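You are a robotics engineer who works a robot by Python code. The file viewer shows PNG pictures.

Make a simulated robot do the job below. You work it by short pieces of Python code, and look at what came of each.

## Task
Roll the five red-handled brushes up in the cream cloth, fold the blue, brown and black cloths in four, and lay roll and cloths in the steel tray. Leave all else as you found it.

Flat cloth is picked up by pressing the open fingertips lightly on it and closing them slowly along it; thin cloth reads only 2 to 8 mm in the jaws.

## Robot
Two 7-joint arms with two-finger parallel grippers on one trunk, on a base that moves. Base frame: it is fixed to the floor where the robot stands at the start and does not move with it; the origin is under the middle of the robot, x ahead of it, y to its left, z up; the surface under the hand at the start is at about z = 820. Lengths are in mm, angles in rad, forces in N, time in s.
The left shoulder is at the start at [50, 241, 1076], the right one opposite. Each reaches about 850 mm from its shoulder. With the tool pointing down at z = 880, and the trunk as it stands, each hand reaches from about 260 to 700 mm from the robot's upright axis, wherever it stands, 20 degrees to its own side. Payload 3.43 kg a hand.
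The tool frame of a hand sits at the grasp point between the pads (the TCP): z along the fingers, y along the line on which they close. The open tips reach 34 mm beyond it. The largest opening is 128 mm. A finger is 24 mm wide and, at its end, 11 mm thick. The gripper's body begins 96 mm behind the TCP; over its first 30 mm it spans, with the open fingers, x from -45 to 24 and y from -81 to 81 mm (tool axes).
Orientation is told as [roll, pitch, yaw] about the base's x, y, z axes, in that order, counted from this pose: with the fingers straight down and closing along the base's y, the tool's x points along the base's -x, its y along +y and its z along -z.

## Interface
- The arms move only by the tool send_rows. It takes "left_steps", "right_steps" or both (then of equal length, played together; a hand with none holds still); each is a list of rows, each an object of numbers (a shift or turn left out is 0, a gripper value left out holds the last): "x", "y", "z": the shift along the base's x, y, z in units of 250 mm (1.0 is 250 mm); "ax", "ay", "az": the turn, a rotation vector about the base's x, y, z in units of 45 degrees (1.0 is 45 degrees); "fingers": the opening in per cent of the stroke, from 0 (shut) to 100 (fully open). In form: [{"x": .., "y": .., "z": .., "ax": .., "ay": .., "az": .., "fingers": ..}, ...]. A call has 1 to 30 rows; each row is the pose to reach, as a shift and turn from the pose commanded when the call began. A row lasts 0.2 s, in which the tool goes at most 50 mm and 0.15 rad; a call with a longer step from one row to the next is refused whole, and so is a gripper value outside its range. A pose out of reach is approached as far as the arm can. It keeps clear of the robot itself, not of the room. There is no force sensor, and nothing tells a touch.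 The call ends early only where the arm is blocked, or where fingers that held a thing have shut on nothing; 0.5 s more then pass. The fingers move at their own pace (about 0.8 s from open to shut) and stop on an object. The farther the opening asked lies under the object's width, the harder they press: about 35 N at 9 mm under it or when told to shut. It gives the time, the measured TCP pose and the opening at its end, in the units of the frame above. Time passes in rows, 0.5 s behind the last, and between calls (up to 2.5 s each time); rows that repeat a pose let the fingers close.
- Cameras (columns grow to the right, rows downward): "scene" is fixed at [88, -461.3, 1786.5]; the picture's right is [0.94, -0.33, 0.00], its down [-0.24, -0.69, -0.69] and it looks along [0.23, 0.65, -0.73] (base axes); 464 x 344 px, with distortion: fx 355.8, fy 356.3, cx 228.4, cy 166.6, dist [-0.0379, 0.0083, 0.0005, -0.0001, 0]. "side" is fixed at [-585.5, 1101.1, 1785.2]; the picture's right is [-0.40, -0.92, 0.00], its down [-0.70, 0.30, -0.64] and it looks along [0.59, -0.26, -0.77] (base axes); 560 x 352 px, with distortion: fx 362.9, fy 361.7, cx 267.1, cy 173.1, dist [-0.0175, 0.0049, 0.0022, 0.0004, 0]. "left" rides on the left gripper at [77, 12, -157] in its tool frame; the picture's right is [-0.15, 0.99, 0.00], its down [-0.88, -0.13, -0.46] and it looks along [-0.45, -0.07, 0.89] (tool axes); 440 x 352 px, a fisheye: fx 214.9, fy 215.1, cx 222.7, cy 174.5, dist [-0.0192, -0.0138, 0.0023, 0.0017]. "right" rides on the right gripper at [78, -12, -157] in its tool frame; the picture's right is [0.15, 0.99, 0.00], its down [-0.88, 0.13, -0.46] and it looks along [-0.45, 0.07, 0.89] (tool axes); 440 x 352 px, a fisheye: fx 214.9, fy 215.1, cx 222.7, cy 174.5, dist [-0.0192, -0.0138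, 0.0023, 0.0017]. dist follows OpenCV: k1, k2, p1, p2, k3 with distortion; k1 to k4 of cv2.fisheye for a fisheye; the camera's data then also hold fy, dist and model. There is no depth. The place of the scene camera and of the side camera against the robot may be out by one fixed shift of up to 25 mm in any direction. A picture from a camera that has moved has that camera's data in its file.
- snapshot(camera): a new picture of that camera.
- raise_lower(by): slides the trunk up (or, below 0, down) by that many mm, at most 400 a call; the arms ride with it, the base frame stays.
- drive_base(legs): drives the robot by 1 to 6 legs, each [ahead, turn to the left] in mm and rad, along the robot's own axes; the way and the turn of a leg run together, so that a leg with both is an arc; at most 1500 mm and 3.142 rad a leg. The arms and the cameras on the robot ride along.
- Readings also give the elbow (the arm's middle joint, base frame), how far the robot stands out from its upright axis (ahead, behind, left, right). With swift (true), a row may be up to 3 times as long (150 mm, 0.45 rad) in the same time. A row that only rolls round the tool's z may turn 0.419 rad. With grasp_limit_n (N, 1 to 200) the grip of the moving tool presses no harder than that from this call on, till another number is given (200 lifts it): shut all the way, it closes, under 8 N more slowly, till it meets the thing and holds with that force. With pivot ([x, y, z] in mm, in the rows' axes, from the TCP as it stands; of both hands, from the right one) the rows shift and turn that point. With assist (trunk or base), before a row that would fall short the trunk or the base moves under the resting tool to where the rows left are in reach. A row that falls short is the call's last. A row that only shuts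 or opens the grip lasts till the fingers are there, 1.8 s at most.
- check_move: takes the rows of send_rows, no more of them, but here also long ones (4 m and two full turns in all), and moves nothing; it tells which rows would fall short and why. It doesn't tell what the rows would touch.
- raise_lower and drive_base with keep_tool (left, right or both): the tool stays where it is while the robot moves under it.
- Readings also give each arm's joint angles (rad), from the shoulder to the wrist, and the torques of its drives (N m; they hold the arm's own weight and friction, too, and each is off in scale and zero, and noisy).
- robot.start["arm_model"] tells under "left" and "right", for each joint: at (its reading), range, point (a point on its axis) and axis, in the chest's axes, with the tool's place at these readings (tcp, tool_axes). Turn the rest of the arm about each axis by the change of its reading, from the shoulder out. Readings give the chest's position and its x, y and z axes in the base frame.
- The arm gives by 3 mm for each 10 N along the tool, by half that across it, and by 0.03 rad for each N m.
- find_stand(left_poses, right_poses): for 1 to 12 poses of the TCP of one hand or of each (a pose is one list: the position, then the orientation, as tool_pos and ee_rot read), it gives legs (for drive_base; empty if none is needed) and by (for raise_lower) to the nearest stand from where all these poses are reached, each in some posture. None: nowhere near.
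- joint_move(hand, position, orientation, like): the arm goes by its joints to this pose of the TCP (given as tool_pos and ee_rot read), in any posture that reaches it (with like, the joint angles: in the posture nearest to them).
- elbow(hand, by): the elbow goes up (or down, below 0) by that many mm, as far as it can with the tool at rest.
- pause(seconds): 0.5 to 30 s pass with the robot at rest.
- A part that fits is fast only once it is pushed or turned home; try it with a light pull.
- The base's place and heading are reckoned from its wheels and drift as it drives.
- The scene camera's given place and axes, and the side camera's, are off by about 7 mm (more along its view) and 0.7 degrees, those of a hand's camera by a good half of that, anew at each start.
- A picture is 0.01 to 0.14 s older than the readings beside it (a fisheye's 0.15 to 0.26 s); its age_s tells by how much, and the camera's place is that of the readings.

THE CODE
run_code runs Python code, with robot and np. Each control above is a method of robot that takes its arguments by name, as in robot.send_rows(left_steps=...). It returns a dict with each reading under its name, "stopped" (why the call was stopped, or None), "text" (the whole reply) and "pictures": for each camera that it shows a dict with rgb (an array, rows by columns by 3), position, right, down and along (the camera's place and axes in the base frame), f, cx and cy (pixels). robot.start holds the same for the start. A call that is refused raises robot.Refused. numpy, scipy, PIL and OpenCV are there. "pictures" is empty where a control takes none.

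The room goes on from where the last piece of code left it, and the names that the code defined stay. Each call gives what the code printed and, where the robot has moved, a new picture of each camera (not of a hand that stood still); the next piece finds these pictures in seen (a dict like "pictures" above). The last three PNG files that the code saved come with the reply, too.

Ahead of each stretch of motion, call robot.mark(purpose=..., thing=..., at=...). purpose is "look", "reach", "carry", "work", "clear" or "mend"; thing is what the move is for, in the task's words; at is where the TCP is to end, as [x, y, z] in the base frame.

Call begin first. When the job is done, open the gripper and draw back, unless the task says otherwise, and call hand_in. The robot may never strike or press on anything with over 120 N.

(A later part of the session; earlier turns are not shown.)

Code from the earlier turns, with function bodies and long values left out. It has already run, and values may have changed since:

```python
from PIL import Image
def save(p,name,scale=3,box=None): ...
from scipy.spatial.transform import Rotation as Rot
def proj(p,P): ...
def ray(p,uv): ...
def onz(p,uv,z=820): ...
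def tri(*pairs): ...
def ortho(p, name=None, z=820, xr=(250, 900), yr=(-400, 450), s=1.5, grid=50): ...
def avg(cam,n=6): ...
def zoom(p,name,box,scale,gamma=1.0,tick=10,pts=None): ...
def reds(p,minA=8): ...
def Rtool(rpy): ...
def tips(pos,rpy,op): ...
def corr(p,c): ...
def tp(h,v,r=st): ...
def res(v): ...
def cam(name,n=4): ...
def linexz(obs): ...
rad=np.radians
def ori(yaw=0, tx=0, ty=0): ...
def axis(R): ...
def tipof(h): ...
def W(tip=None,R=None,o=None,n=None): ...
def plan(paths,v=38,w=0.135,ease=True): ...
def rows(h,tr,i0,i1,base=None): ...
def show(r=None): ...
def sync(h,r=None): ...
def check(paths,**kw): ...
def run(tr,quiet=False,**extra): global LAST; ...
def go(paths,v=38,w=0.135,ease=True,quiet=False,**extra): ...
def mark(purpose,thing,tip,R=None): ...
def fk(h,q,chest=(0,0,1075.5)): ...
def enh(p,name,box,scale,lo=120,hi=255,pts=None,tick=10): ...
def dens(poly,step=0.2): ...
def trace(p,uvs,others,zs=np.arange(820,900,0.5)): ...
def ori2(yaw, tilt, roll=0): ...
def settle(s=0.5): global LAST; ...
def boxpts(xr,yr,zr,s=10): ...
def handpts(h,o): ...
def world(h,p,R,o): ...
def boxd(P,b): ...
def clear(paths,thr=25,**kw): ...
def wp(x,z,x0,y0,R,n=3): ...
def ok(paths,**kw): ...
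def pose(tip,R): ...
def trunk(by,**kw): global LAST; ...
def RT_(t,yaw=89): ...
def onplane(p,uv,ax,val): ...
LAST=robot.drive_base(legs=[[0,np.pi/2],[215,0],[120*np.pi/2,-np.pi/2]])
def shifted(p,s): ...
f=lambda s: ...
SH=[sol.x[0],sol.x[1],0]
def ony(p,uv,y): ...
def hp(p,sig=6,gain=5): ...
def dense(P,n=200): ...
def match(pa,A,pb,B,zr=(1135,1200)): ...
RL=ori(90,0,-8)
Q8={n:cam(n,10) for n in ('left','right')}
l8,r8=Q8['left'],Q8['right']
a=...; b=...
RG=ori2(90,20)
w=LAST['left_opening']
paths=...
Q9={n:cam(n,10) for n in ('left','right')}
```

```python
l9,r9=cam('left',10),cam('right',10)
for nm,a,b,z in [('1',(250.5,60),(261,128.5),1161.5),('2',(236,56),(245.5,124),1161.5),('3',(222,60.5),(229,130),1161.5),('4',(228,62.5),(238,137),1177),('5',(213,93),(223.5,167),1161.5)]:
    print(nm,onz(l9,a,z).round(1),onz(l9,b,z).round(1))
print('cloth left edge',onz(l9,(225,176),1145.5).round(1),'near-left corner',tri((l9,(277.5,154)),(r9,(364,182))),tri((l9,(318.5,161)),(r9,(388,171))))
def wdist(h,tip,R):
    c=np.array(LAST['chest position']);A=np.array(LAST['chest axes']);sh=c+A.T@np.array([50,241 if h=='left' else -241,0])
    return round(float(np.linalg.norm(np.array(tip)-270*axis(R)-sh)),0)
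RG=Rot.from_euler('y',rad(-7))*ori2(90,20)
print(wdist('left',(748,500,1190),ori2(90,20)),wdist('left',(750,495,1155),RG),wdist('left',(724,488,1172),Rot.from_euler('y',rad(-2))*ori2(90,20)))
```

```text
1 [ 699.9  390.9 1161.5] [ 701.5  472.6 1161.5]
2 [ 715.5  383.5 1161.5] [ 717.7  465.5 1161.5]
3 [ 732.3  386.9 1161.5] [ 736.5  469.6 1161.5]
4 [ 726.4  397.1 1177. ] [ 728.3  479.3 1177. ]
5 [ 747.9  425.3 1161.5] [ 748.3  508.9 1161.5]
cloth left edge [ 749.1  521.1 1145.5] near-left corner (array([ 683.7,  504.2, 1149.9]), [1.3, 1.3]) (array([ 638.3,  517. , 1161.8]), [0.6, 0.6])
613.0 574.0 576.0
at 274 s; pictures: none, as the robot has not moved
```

```python
RG=Rot.from_euler('y',rad(-7))*ori2(90,20);RG2=Rot.from_euler('y',rad(-1))*ori2(90,20)
paths={'left':[W((747,501,1174),RG,30,n=2),W((748.3,502,1155.5),RG,28,n=2)]}
ok(paths);mark('mend','brushes',(748.3,502,1155.5),RG)
go(paths)
go({'left':[W(o=0,n=1)]},grasp_limit_n=25)
if 12<LAST['left_opening']<20:
    paths={'left':[W((748,501,1165),Rot.from_euler('y',rad(-6))*ori2(90,20),n=1),W((745,497,1174.5),Rot.from_euler('y',rad(-3.5))*ori2(90,20),n=2),W((725.3,494.5,1173),RG2,n=5),W((725.3,494.5,1171.5),n=1),W(n=1)]}
    ok(paths);mark('mend','brushes',(725.3,494.5,1171.5),RG2);go(paths)
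Q10={n:cam(n,10) for n in ('left','right')}
enh(Q10['left'],'a.png',(130,0,340,200),5,lo=20,hi=255)
enh(Q10['right'],'b.png',(160,90,420,250),4.7,lo=20,hi=255)
```

```text
4 rows: every row is in reach
left tip [ 748.4  501.6 1155. ] err [-0.  -0.3 -0.5] [-0.  -0.2 -0. ] open 28.0 elb [474.0, 664.0, 1243.0] q [ 1.58  0.31 -0.72  0.86 -1.9   1.93 -1.1 ] tau [18.9 -0.2  4.   2.3  0.3 -0.3  0. ]
right tip [ 652.4  261.4 1166.1] err [ 0.3 -0.5  0. ] [-0.1 -0.1 -0.2] open 1.8 elb [408.0, -42.0, 1375.0] q [ 2.15  0.54 -1.72  1.71 -1.39  1.36 -1.99] tau [13.2 -0.1  6.2 -3.1 -0.2 -0.3 -0. ]
t 275.8 chest [125.0, 341.2, 1225.9] stopped None
left tip [ 748.3  501.4 1155.4] err [-0.  -0.6 -0.1] [0.1 0.  0. ] open 15.1 elb [474.0, 662.0, 1245.0] q [ 1.58  0.3  -0.72  0.85 -1.91  1.93 -1.11] tau [18.3  0.4  3.9  2.5  0.4 -0.4  0.1]
right tip [ 652.4  261.3 1166.1] err [ 0.3 -0.6  0. ] [-0.1 -0.1 -0.2] open 1.8 elb [408.0, -42.0, 1375.0] q [ 2.15  0.54 -1.72  1.71 -1.39  1.36 -1.99] tau [13.2 -0.1  6.3 -3.1 -0.2 -0.3 -0. ]
t 276.9 chest [125.1, 341.1, 1225.8] stopped None
10 rows: every row is in reach
left tip [ 725.9  494.2 1171.4] err [ 0.6 -0.1 -0.1] [-0.2 -0.   0.2] open 15.1 elb [470.0, 663.0, 1278.0] q [ 1.7   0.31 -0.95  0.76 -1.66  1.94 -1.05] tau [18.8 -0.8  4.   1.5  0.3 -0.2  0. ]
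right tip [ 652.4  261.5 1166. ] err [ 0.3 -0.4 -0.1] [-0.1 -0.1 -0.2] open 1.8 elb [408.0, -42.0, 1375.0] q [ 2.15  0.54 -1.72  1.72 -1.39  1.36 -1.99] tau [13.1 -0.   6.2 -3.2 -0.2 -0.2 -0. ]
t 279.2 chest [125.1, 341.3, 1226.1] stopped None
at 279 s; pictures: scene, left, side, a.png, b.png
```

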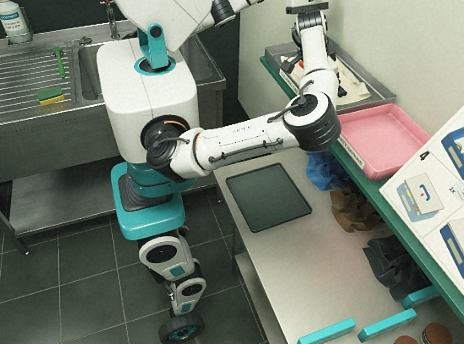

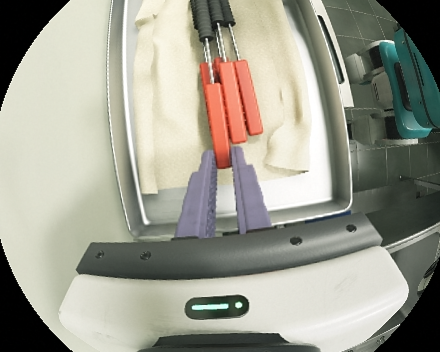

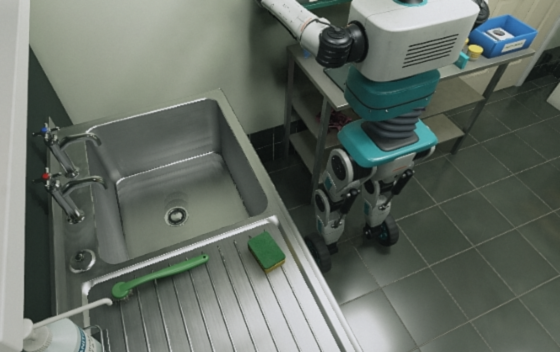

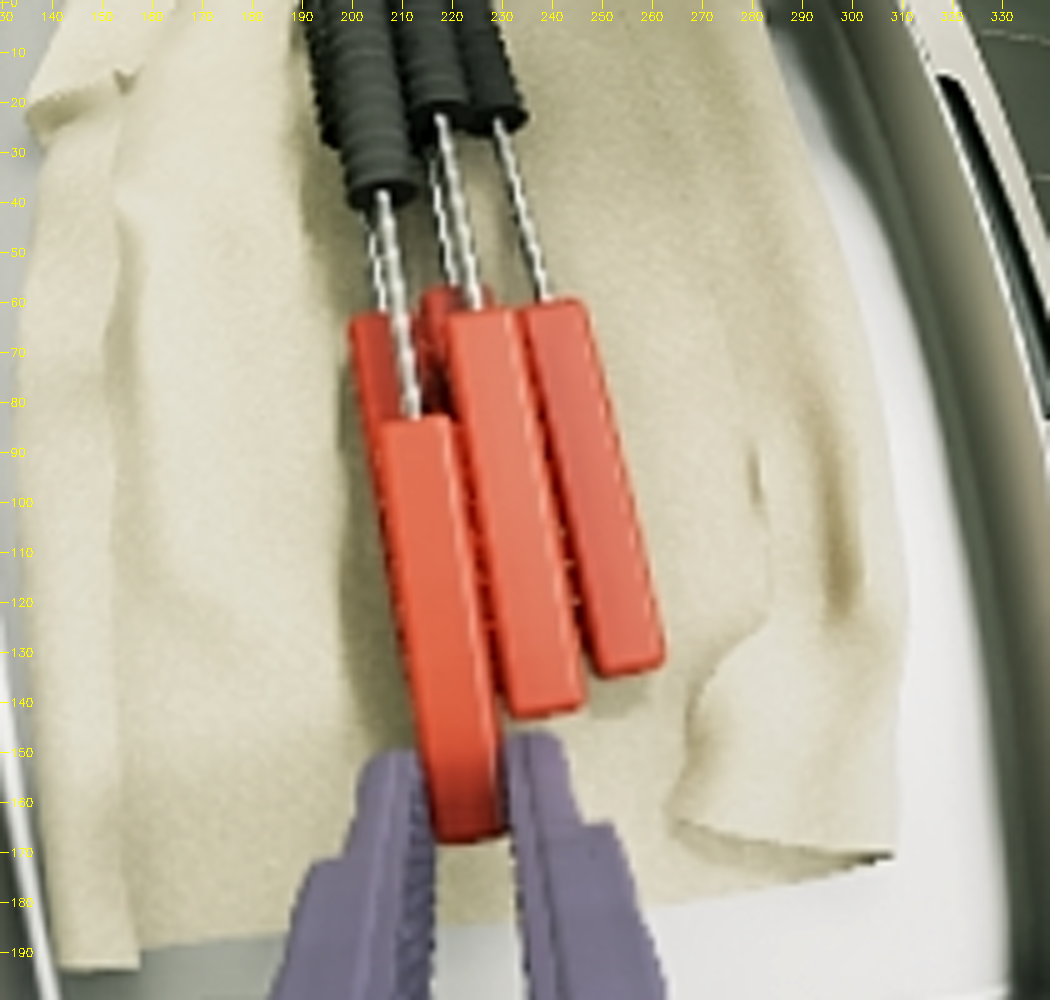

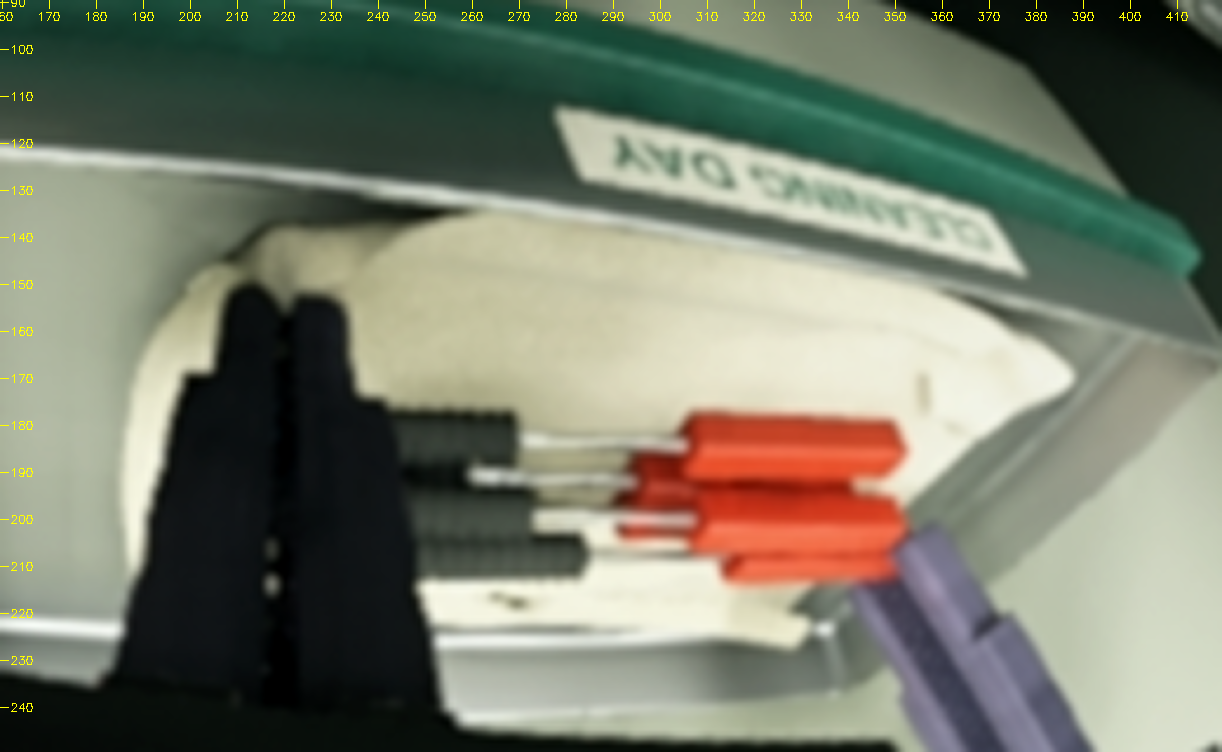

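```python
l10,r10=Q10['left'],Q10['right']
for nm,a,b,z in [('1',(240,60),(255.5,134),1161.5),('2',(221,57),(235,130),1161.5),('3',(205.5,62.5),(215,130),1161.5),('4',(226,61.5),(238.5,142.5),1177),('5',(213,83),(224,167),1177)]:
    print(nm,onz(l10,a,z).round(1),onz(l10,b,z).round(1))
print('joints',tri((l10,(238.5,59.5)),(r10,(305.5,184))),tri((l10,(225,61)),(r10,(307.5,200))),tri((l10,(212,83)),(r10,(314,208.5))))
print('bristle bases',tri((l10,(229,23.5)),(r10,(270,183))),tri((l10,(217.5,22.5)),(r10,(273,199))),tri((l10,(206,38)),(r10,(284.5,207.5))))
print('near corner',tri((l10,(263.5,163)),(r10,(364,182))),tri((l10,(308.5,171)),(r10,(388,171))))
zoom(hp(l10),'a.png',(235,60,335,190),8,tick=10)
zoom(hp(r10),'b.png',(300,130,400,200),10,tick=10)
```

```text
1 [ 693.1  391.2 1161.5] [ 689.6  473.1 1161.5]
2 [ 712.5  384.5 1161.5] [ 709.5  466.4 1161.5]
3 [ 729.7  388.2 1161.5] [ 729.5  463.6 1161.5]
4 [ 708.2  397.6 1177. ] [ 708.   479.8 1177. ]
5 [ 723.9  418.7 1177. ] [ 724.6  500.8 1177. ]
joints (array([ 693.7,  387.6, 1154.1]), [0.6, 0.6]) (array([ 708.6,  394.4, 1169.9]), [0.7, 0.7]) (array([ 725.4,  416.8, 1172.7]), [0.4, 0.4])
bristle bases (array([ 696.7,  335.7, 1153.9]), [0.3, 0.3]) (array([ 709.8,  342.1, 1169.1]), [0.3, 0.3]) (array([ 724.1,  364.3, 1173.3]), [0.9, 0.9])
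near corner (array([ 683.4,  504.6, 1149.9]), [0.7, 0.7]) (array([ 638.1,  517.4, 1161.8]), [0.0, 0.0])
at 279 s; pictures: a.png, b.png
```

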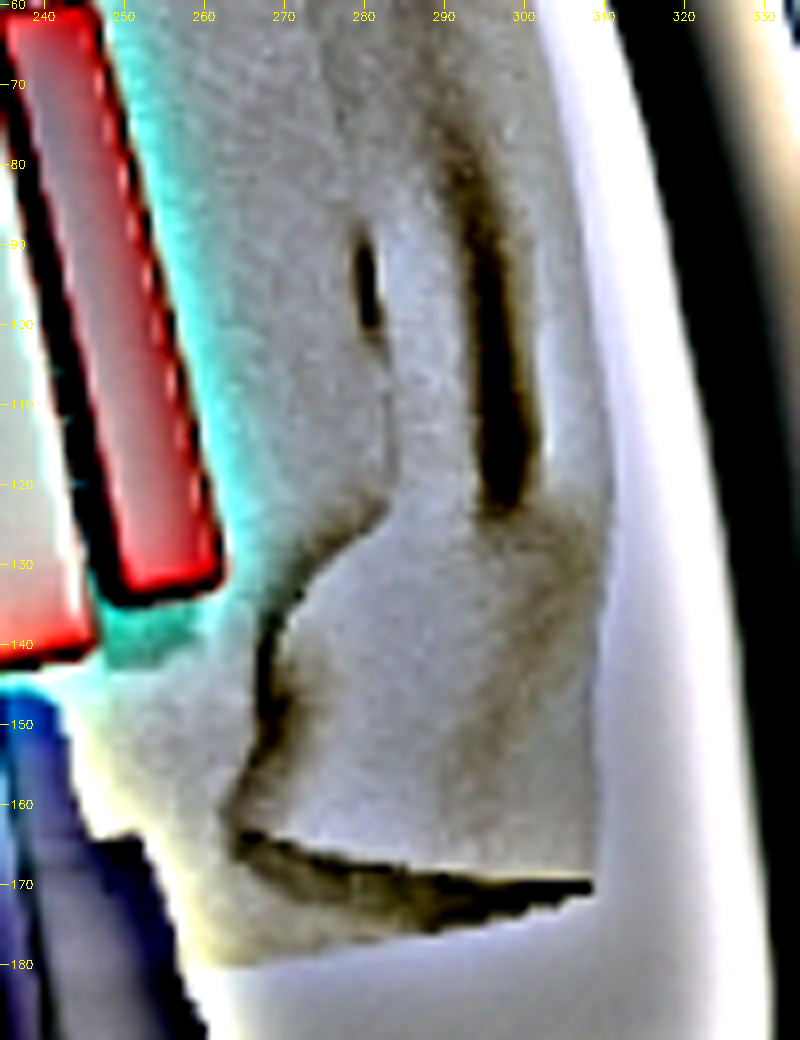

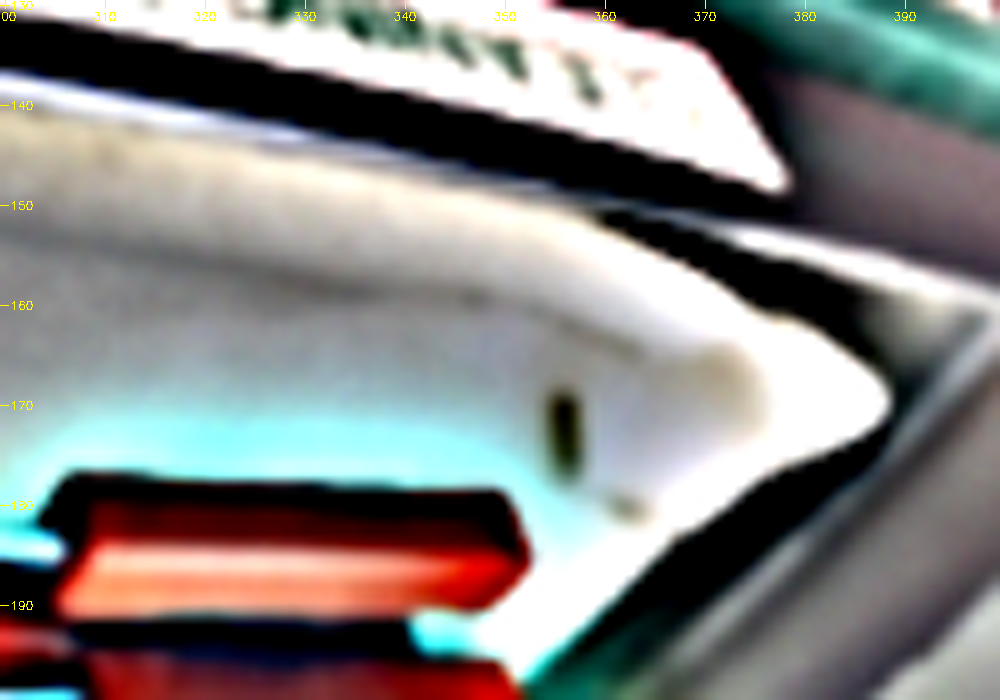

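```python
RG=ori2(90,20)
paths={'left':[W((725,494.5,1169),n=1),W(o=26,n=2),W((723,492,1192),RG2,40,n=2),W((714,440,1190),RG,70,n=2),W((713.5,428,1155),RG,70,n=3),W(o=58,n=2)]}
print([wdist('left',q['tip'],RG) for q in paths['left'] if q['tip'] is not None]);ok(paths)
mark('mend','brushes',(713.5,428,1155),RG);go(paths,quiet=True)
go({'left':[W(o=0,n=1)]},grasp_limit_n=10)
RL=ori(0,0,-5)
paths={'left':[W(o=62,n=2),W((712,432,1196),ori2(88,17),60,n=2),W((680,475,1205),ori2(45,6),46),W((662,497,1188),RL,36),W(n=1)],
       'right':[W(),W(),W((652,262,1166),ori(0,4,-15)),W((652,262,1166),ori(0,0,-7)),W()]}
ok(paths);clear(paths);mark('mend','inner flap of the cream cloth',(662,497,1150),RL);go(paths,grasp_limit_n=200)
Q11={n:cam(n,10) for n in ('left','right')}
enh(Q11['left'],'a.png',(60,90,300,245),5,lo=20,hi=255)
enh(Q11['right'],'b.png',(160,110,420,250),4.7,lo=20,hi=255)
```

```text
[584.0, 591.0, 584.0, 572.0]
12 rows: every row is in reach
left tip [ 714.   427.5 1154.5] err [ 0.3 -0.5 -0.5] [ 0.  -0.3  0.2] open 47.5 elb [476.0, 642.0, 1268.0] q [ 1.68  0.25 -1.01  0.85 -1.59  1.87 -0.9 ] tau [18.7 -0.1  4.5  1.3  0.4 -0.2  0.1]
right tip [ 652.4  261.4 1166.1] err [ 0.3 -0.5  0. ] [-0.1 -0.1 -0.2] open 1.8 elb [408.0, -42.0, 1374.0] q [ 2.15  0.54 -1.72  1.71 -1.39  1.36 -1.99] tau [13.3 -0.2  6.2 -3.  -0.2 -0.3 -0. ]
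t 287.8 chest [125.1, 341.3, 1224.4] stopped None
17 rows: every row is in reach
clearance {'hands': (64.9, 13), 'left-shelf': (7.9, 1), 'left-tray': (0.0, 0), 'right-shelf': (16.7, 0), 'right-tray': (0.0, 0)} of 17
left tip [ 662.3  497.3 1187.7] err [ 0.3  0.5 -0.3] [-0.3 -0.1  0.1] open 35.9 elb [430.0, 693.0, 1361.0] q [ 2.06  0.43 -1.62  1.2  -1.26  1.81 -2.34] tau [15.6 -0.8  5.8 -2.4  0.1 -0.1  0. ]
right tip [ 652.4  262.6 1166.4] err [0.2 0.8 0.4] [-0.2 -0.2 -0.3] open 1.8 elb [437.0, 31.0, 1377.0] q [ 2.11  0.29 -1.73  1.26 -1.18  1.66 -2.18] tau [15.4  1.6  5.4 -2.6 -0.1 -0.1  0. ]
t 296.6 chest [125.0, 341.7, 1224.1] stopped None
at 297 s; pictures: scene, right, left, side, a.png, b.png
```

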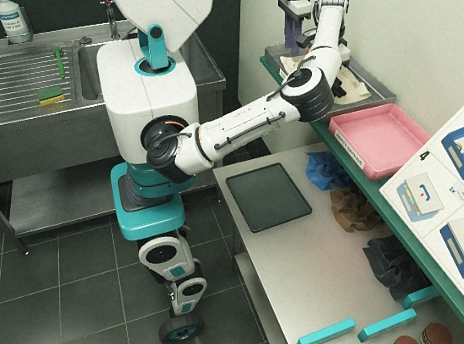

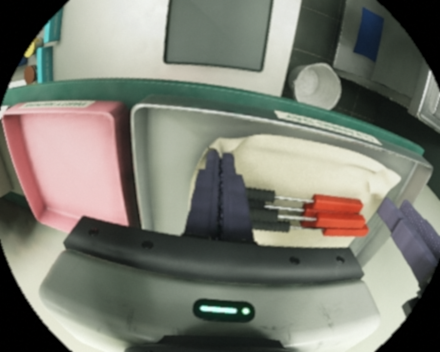

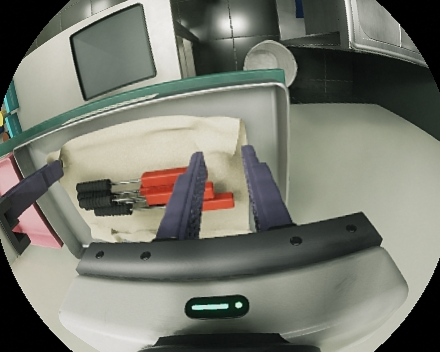

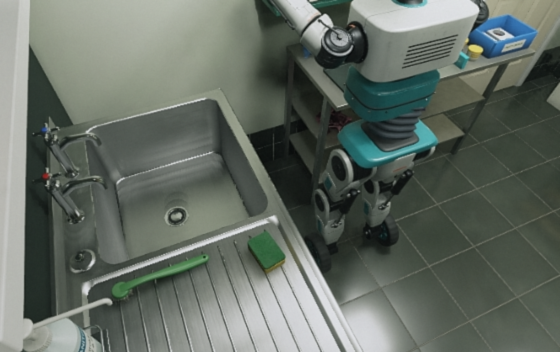

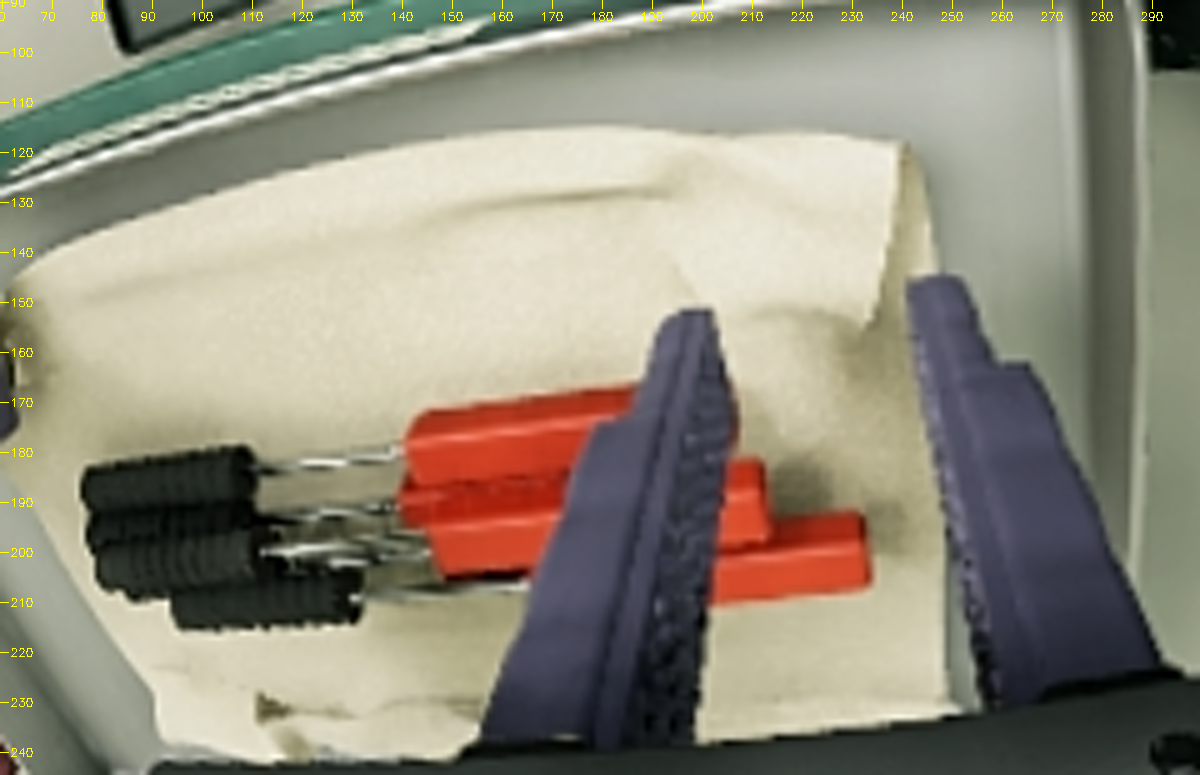

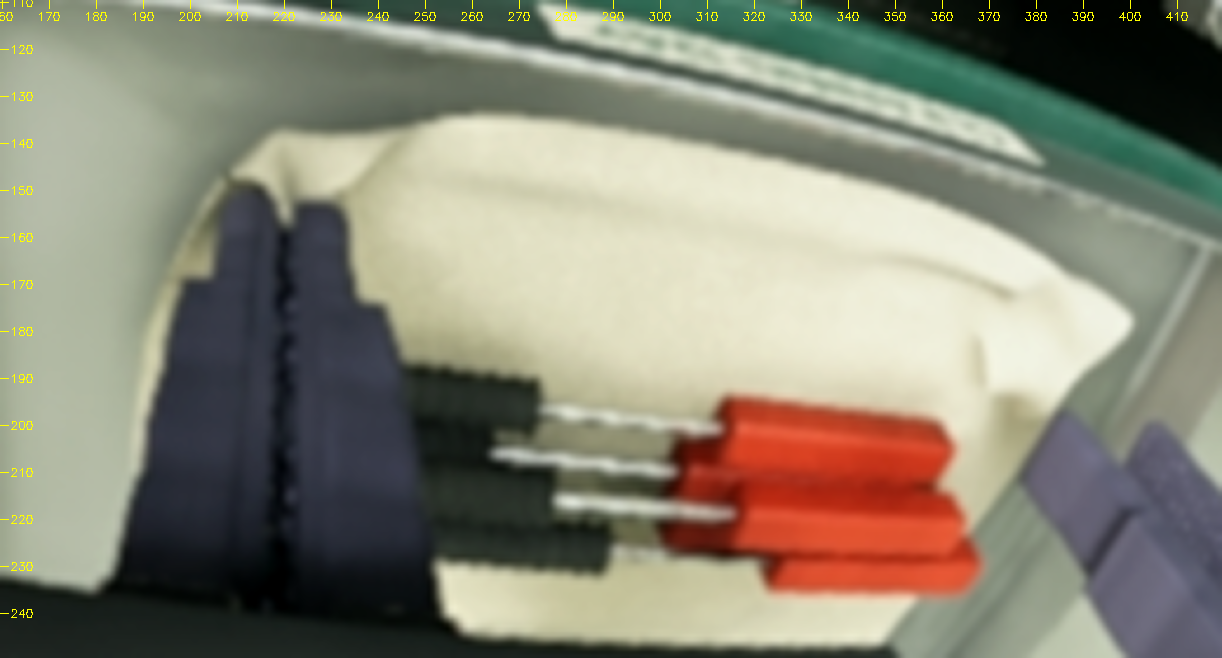

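```python
show()
l,r=cam('left',12),cam('right',12)
print('joints',tri((l,(141,180)),(r,(313,201))),tri((l,(146,198)),(r,(316,219))))
print('bristle bases',tri((l,(110.5,183.5)),(r,(274.5,196.5))),tri((l,(111,199.5)),(r,(277,215.5))),tri((l,(131.5,209)),(r,(289.5,226))))
print('corner',tri((l,(233,155)),(r,(381,197))),'fold',tri((l,(240,118)),(r,(400.5,178))))
print('tips',onz(l,(76,187),1154).round(0),onz(l,(79,203),1170).round(0),'butt5',onz(l,(233,200),1175).round(0))
zoom(hp(l),'a.png',(150,105,270,215),8,tick=10,pts=[[650,479,1150],[674,479,1150],[650,515,1150],[674,515,1150]])
zoom(hp(r),'b.png',(320,145,420,225),10,tick=10,pts=[[650,479,1150],[674,479,1150],[650,515,1150],[674,515,1150]])
```

```text
left tip [ 662.3  497.3 1187.7] err [ 0.3  0.5 -0.3] [-0.3 -0.1  0.1] open 35.9 elb [430.0, 693.0, 1361.0] q [ 2.06  0.43 -1.62  1.2  -1.26  1.81 -2.34] tau [15.6 -0.8  5.8 -2.4  0.1 -0.1  0. ]
right tip [ 652.4  262.6 1166.4] err [0.2 0.8 0.4] [-0.2 -0.2 -0.3] open 1.8 elb [437.0, 31.0, 1377.0] q [ 2.11  0.29 -1.73  1.26 -1.18  1.66 -2.18] tau [15.4  1.6  5.4 -2.6 -0.1 -0.1  0. ]
t 296.6 chest [125.0, 341.7, 1224.1] stopped None
joints (array([ 694.2,  387.4, 1154.3]), [0.7, 0.7]) (array([ 710.3,  393.7, 1170.7]), [0.1, 0.1])
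bristle bases (array([ 695.8,  335.9, 1150.9]), [1.5, 1.5]) (array([ 708.6,  339.7, 1170.3]), [1.2, 1.2]) (array([ 728. ,  363.6, 1168.2]), [0.2, 0.2])
corner (array([ 677.3,  507. , 1152.1]), [0.9, 0.9]) fold (array([ 634.9,  519.5, 1157.5]), [1.0, 1.0])
tips [ 689.  271. 1154.] [ 708.  277. 1170.] butt5 [ 725.  500. 1175.]
at 297 s; pictures: a.png, b.png
```

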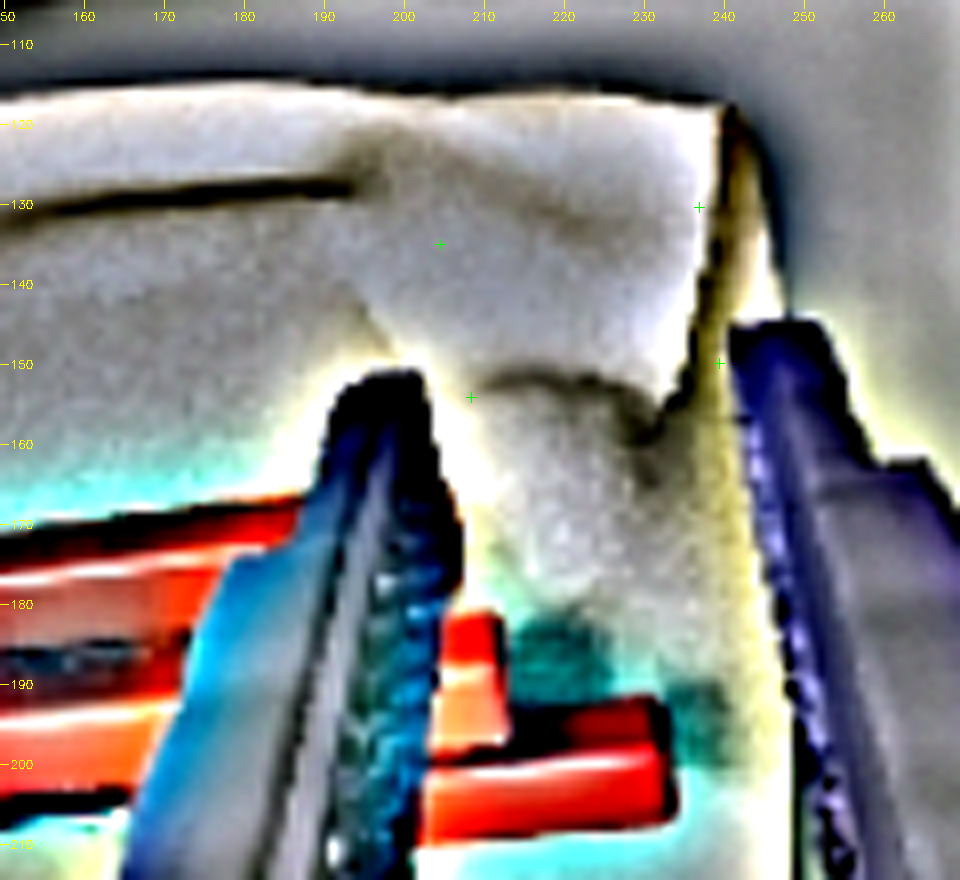

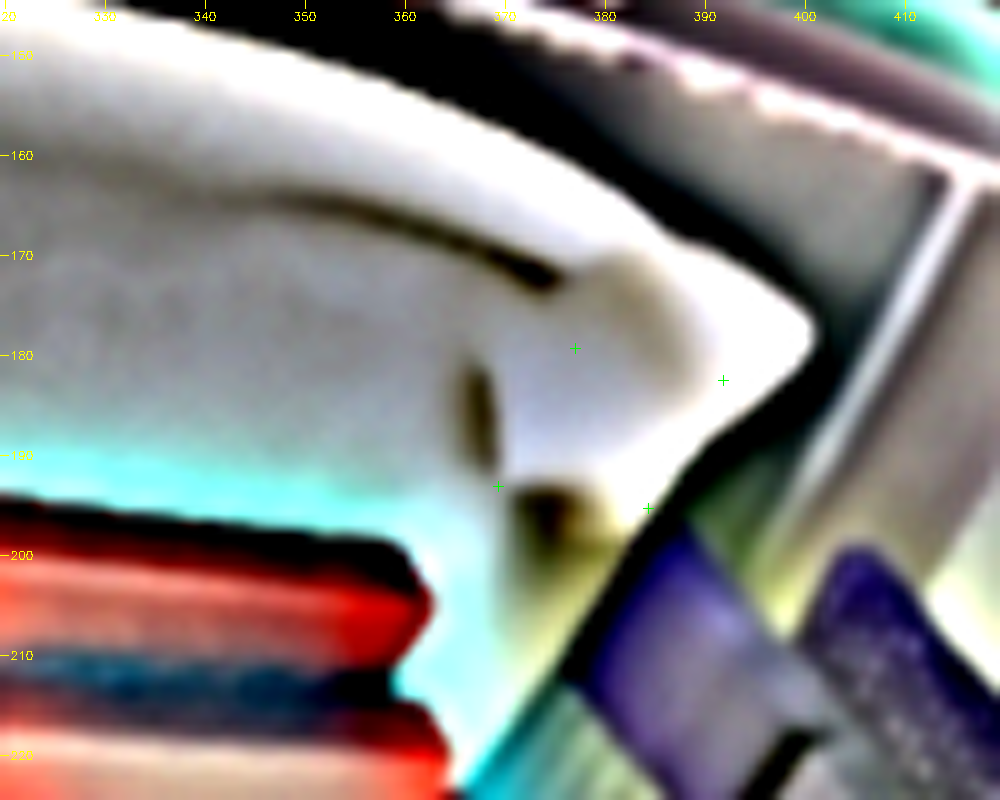

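```python
RL=ori(0,0,-3)
paths={'left':[W((660,499,1165),RL,38,n=2),W((660,499,1149.3),n=2),W((660,497,1149.3),o=0,n=6),W(n=1)]}
ok(paths);mark('mend','inner flap of the cream cloth',(660,498,1149.3),RL);go(paths)
if 0.8<LAST['left_opening']<2.9 or 6<LAST['left_opening']<9:
    P=[((662,1178),-4),((688,1204),-7),((720,1203),-11),((744,1185),-14)]
    paths={'left':[W((x,496,z),ori(0,0,t),n=2) for (x,z),t in P]+[W(n=1)],
           'right':[W((x,263,z),ori(0,0,t-1),n=2) for (x,z),t in P]+[W(n=1)]}
    print([wdist(h,q['tip'],q['R']) for h in paths for q in paths[h][:-1]])
    ok(paths);mark('mend','inner flap of the cream cloth',(744,496,1185),ori(0,0,-14));go(paths)
Q12={n:cam(n,10) for n in ('left','right')}
enh(Q12['left'],'a.png',(40,60,300,230),4.6,lo=20,hi=255)
enh(Q12['right'],'b.png',(160,60,430,230),4.5,lo=20,hi=255)
```

```text
11 rows: every row is in reach
left tip [ 660.2  497.1 1149. ] err [ 0.3  0.2 -0.3] [-0.1  0.1 -0. ] open 8.8 elb [437.0, 699.0, 1343.0] q [ 2.    0.45 -1.64  1.25 -1.27  1.77 -2.32] tau [16.2 -0.4  5.6 -2.  -0.   0.   0.1]
right tip [ 652.5  261.9 1166.4] err [0.3 0.1 0.4] [-0.2 -0.3 -0.3] open 1.8 elb [437.0, 30.0, 1377.0] q [ 2.11  0.29 -1.73  1.26 -1.18  1.66 -2.18] tau [15.1  0.9  5.5 -2.7 -0.   0.  -0. ]
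t 309.7 chest [125.0, 341.3, 1224.2] stopped None
[526.0, 548.0, 558.0, 558.0, 539.0, 560.0, 569.0, 569.0]
9 rows: every row is in reach
left tip [ 744.4  496.  1185.1] err [0.3 0.1 0.1] [-0.2 -0.1 -0.1] open 1.6 elb [444.0, 662.0, 1357.0] q [ 2.03  0.32 -1.67  0.98 -1.38  1.66 -2.49] tau [17.3 -0.9  5.1 -2.2 -0.2 -0.2  0. ]
right tip [ 744.4  262.8 1185.2] err [ 0.4 -0.3  0.2] [ 0.2 -0.   0.1] open 1.8 elb [450.0, 78.0, 1369.0] q [ 2.06  0.14 -1.75  0.88 -1.3   1.61 -2.42] tau [17.   1.6  4.6 -2.5 -0.1 -0.1 -0. ]
t 311.9 chest [125.0, 341.3, 1225.1] stopped None
at 312 s; pictures: scene, right, left, side, a.png, b.png
```

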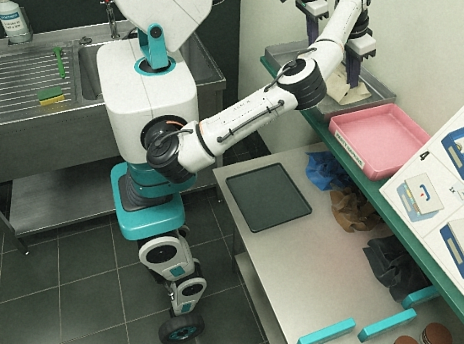

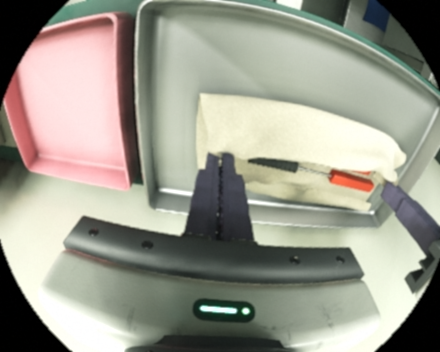

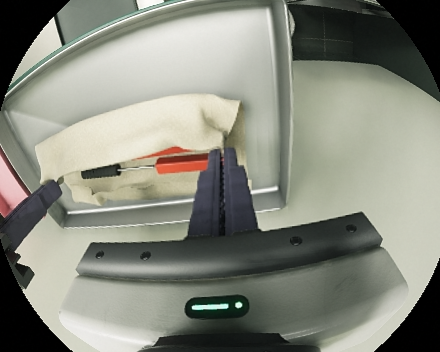

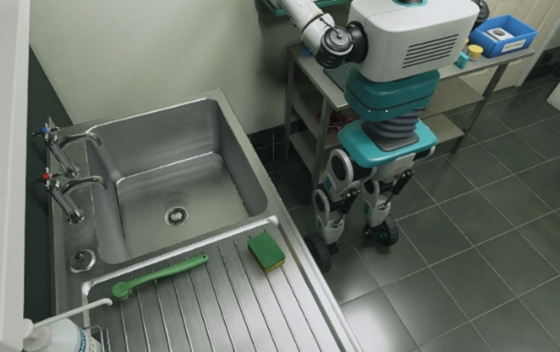

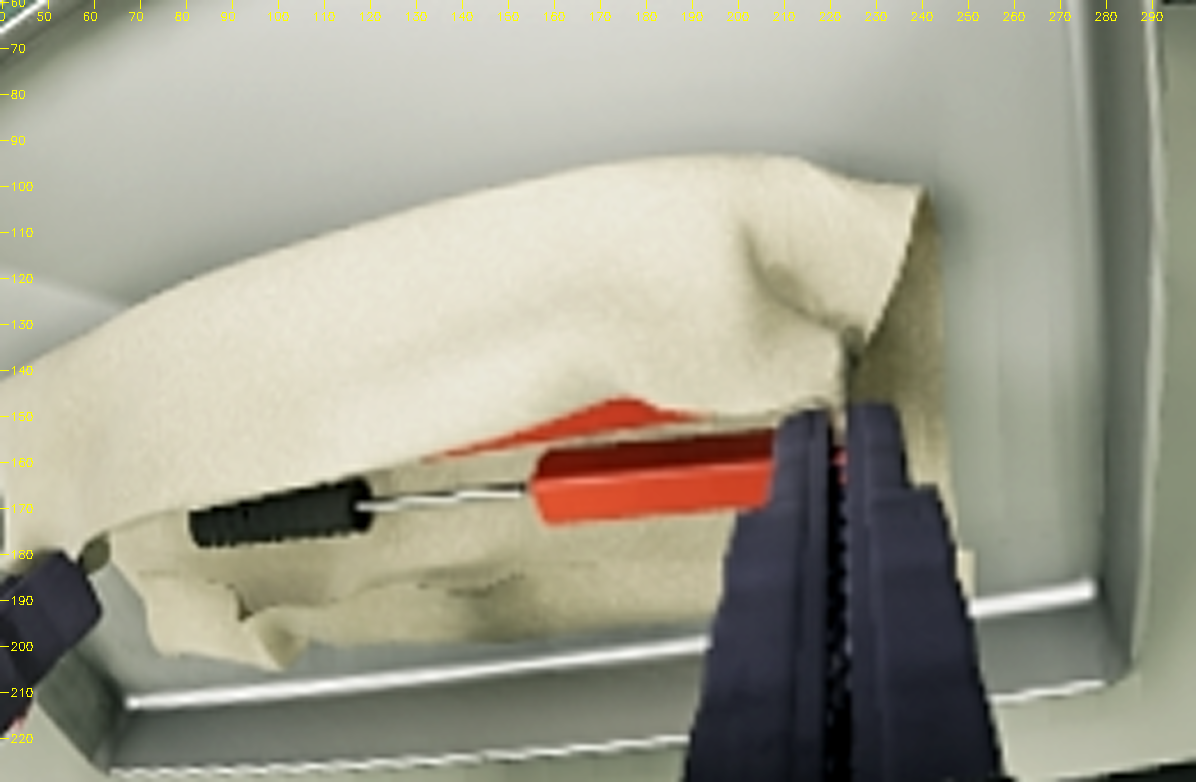

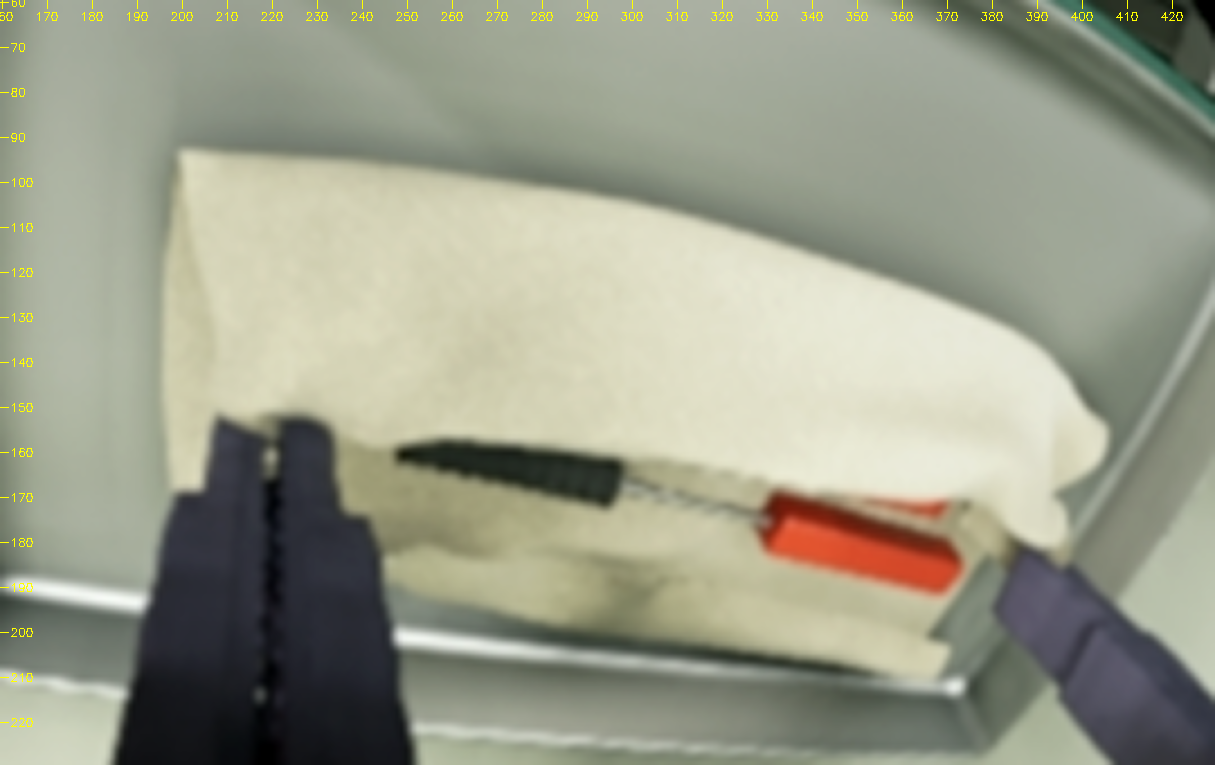

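```python
l,r=Q12['left'],Q12['right']
print('5 joint',tri((l,(154.5,166)),(r,(331,175.5))),'5 bristle base',tri((l,(118,170)),(r,(297,167))),'tip',tri((l,(81,175)),(r,(247,160))))
print('5 butt',onz(r,(372,184),1156).round(1))
print('near fold R',tri((l,(36,145)),(r,(199.5,93))),'near fold L',tri((l,(240,100.5)),(r,(405.5,155))))
for z in (1150,1160,1170): print(z,[tuple(int(v) for v in onz(l,uv,z)[:2]) for uv in [(80,122),(130,104),(180,94),(212,94)]],[tuple(int(v) for v in onz(r,uv,z)[:2]) for uv in [(200,93),(260,98),(330,114),(385,133)]])
for z in (1161.5,1177): print('red',z,[tuple(int(v) for v in onz(l,uv,z)[:2]) for uv in [(131,160),(160,154),(190,151),(175,146)]],[tuple(int(v) for v in onz(r,uv,z)[:2]) for uv in [(335,169),(367,174.5)]])
s=shifted(cam('scene',12),SH);zoom(s,'a.png',(315,55,385,112),14,gamma=0.9,tick=5)
a=ortho(l,None,z=1160,xr=(640,860),yr=(200,560),s=1.8);b=ortho(r,None,z=1160,xr=(640,860),yr=(200,560),s=1.8)
Image.fromarray(np.hstack([a,b])).save('c.png')
```

```text
5 joint (array([ 762.8,  411.8, 1155.2]), [0.1, 0.1]) 5 bristle base (array([ 760.3,  359.6, 1153.7]), [0.6, 0.6]) tip (array([ 757.4,  295.7, 1156.5]), [1.1, 1.1])
5 butt [ 764.   493.6 1156. ]
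near fold R (array([ 690.7,  234.4, 1152. ]), [0.6, 0.6]) near fold L (array([ 698.1,  520. , 1160.1]), [0.6, 0.6])
1150 [(684, 335), (682, 408), (684, 463), (690, 494)] [(690, 234), (685, 293), (684, 373), (683, 465)]
1160 [(681, 344), (679, 413), (681, 465), (686, 494)] [(686, 235), (682, 291), (680, 367), (680, 454)]
1170 [(678, 352), (676, 418), (678, 467), (683, 495)] [(683, 236), (678, 289), (677, 361), (676, 444)]
red 1161.5 [(744, 389), (743, 426), (745, 460), (736, 446)] [(746, 406), (745, 464)]
red 1177 [(734, 398), (733, 433), (735, 464), (727, 451)] [(735, 394), (734, 446)]
at 312 s; pictures: a.png, c.png
```

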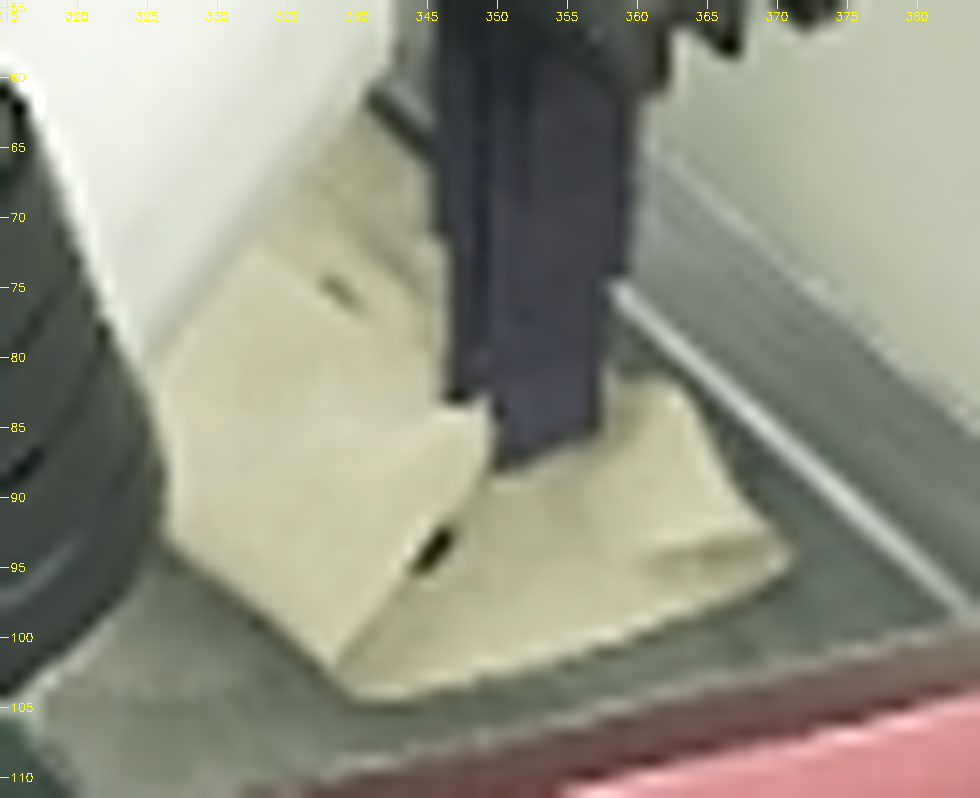

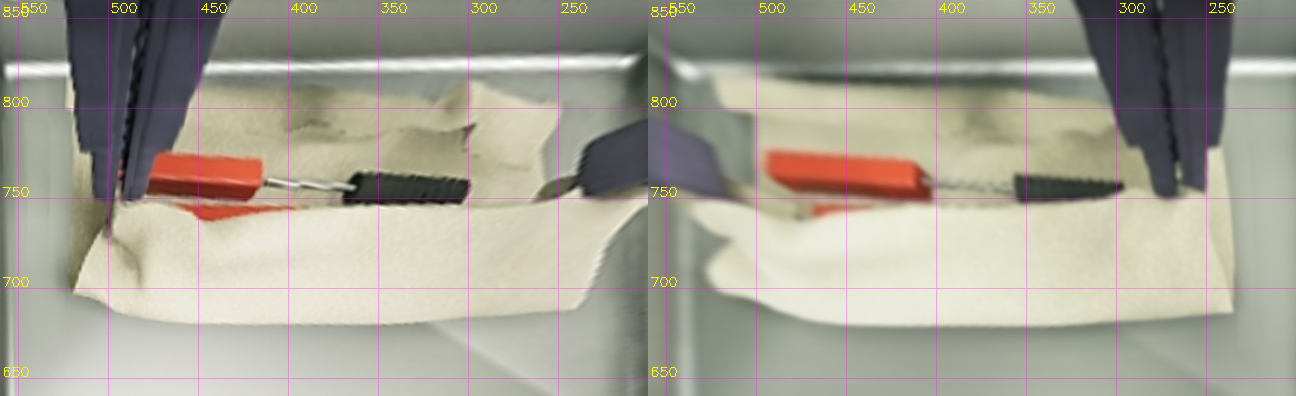

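```python
P=[((730,1191),-12),((702,1191),-8),((674,1177),-5),((659,1164),-4)]
paths={'left':[W((x,496,z),ori(0,0,t),n=2) for (x,z),t in P],
       'right':[W((x,263,z),ori(0,0,t-2),n=2) for (x,z),t in P]}
RG=Rot.from_euler('y',rad(-8))*ori2(90,20)
paths['left']+=[W(o=24,n=3),W((664,494,1200),ori(8,0,-6),28),W((752,478,1205),RG,32),W(n=1)]
paths['right']+=[W((657,263,1164),ori(0,1,-9)),W((656,263,1164),ori(0,3,-13)),W((655,263,1164),ori(0,5,-17)),W()]
print(wdist('left',(752,478,1205),RG));ok(paths);clear(paths)
mark('mend','brushes',(752,478,1205),RG);go(paths)
Q13={n:cam(n,10) for n in ('left','right')}
enh(Q13['left'],'a.png',(130,10,340,210),5,lo=20,hi=255)
enh(Q13['right'],'b.png',(160,100,420,250),4.7,lo=20,hi=255)
```

```text
589.0
25 rows: every row is in reach
clearance {'hands': (65.1, 0), 'left-shelf': (20.2, 10), 'left-tray': (0.0, 5), 'left-wall': (21.2, 21), 'right-shelf': (16.6, 24), 'right-tray': (0.0, 5)} of 25
left tip [ 752.3  477.8 1204.2] err [ 0.2 -0.2 -0.7] [0.1 0.  0.3] open 31.2 elb [451.0, 657.0, 1345.0] q [ 1.98  0.3  -1.6   0.67 -1.13  1.67 -1.14] tau [18.9 -0.6  4.4 -1.1  0.3 -0.4  0.1]
right tip [ 655.6  262.5 1164.6] err [ 0.5 -0.4  0.6] [-0.2 -0.1  0.1] open 1.8 elb [421.0, -14.0, 1377.0] q [ 2.13  0.44 -1.72  1.53 -1.29  1.47 -2.08] tau [14.1 -0.1  6.  -3.3 -0.1 -0.1 -0. ]
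t 317.1 chest [124.8, 341.6, 1225.3] stopped None
at 317 s; pictures: scene, right, left, side, a.png, b.png
```

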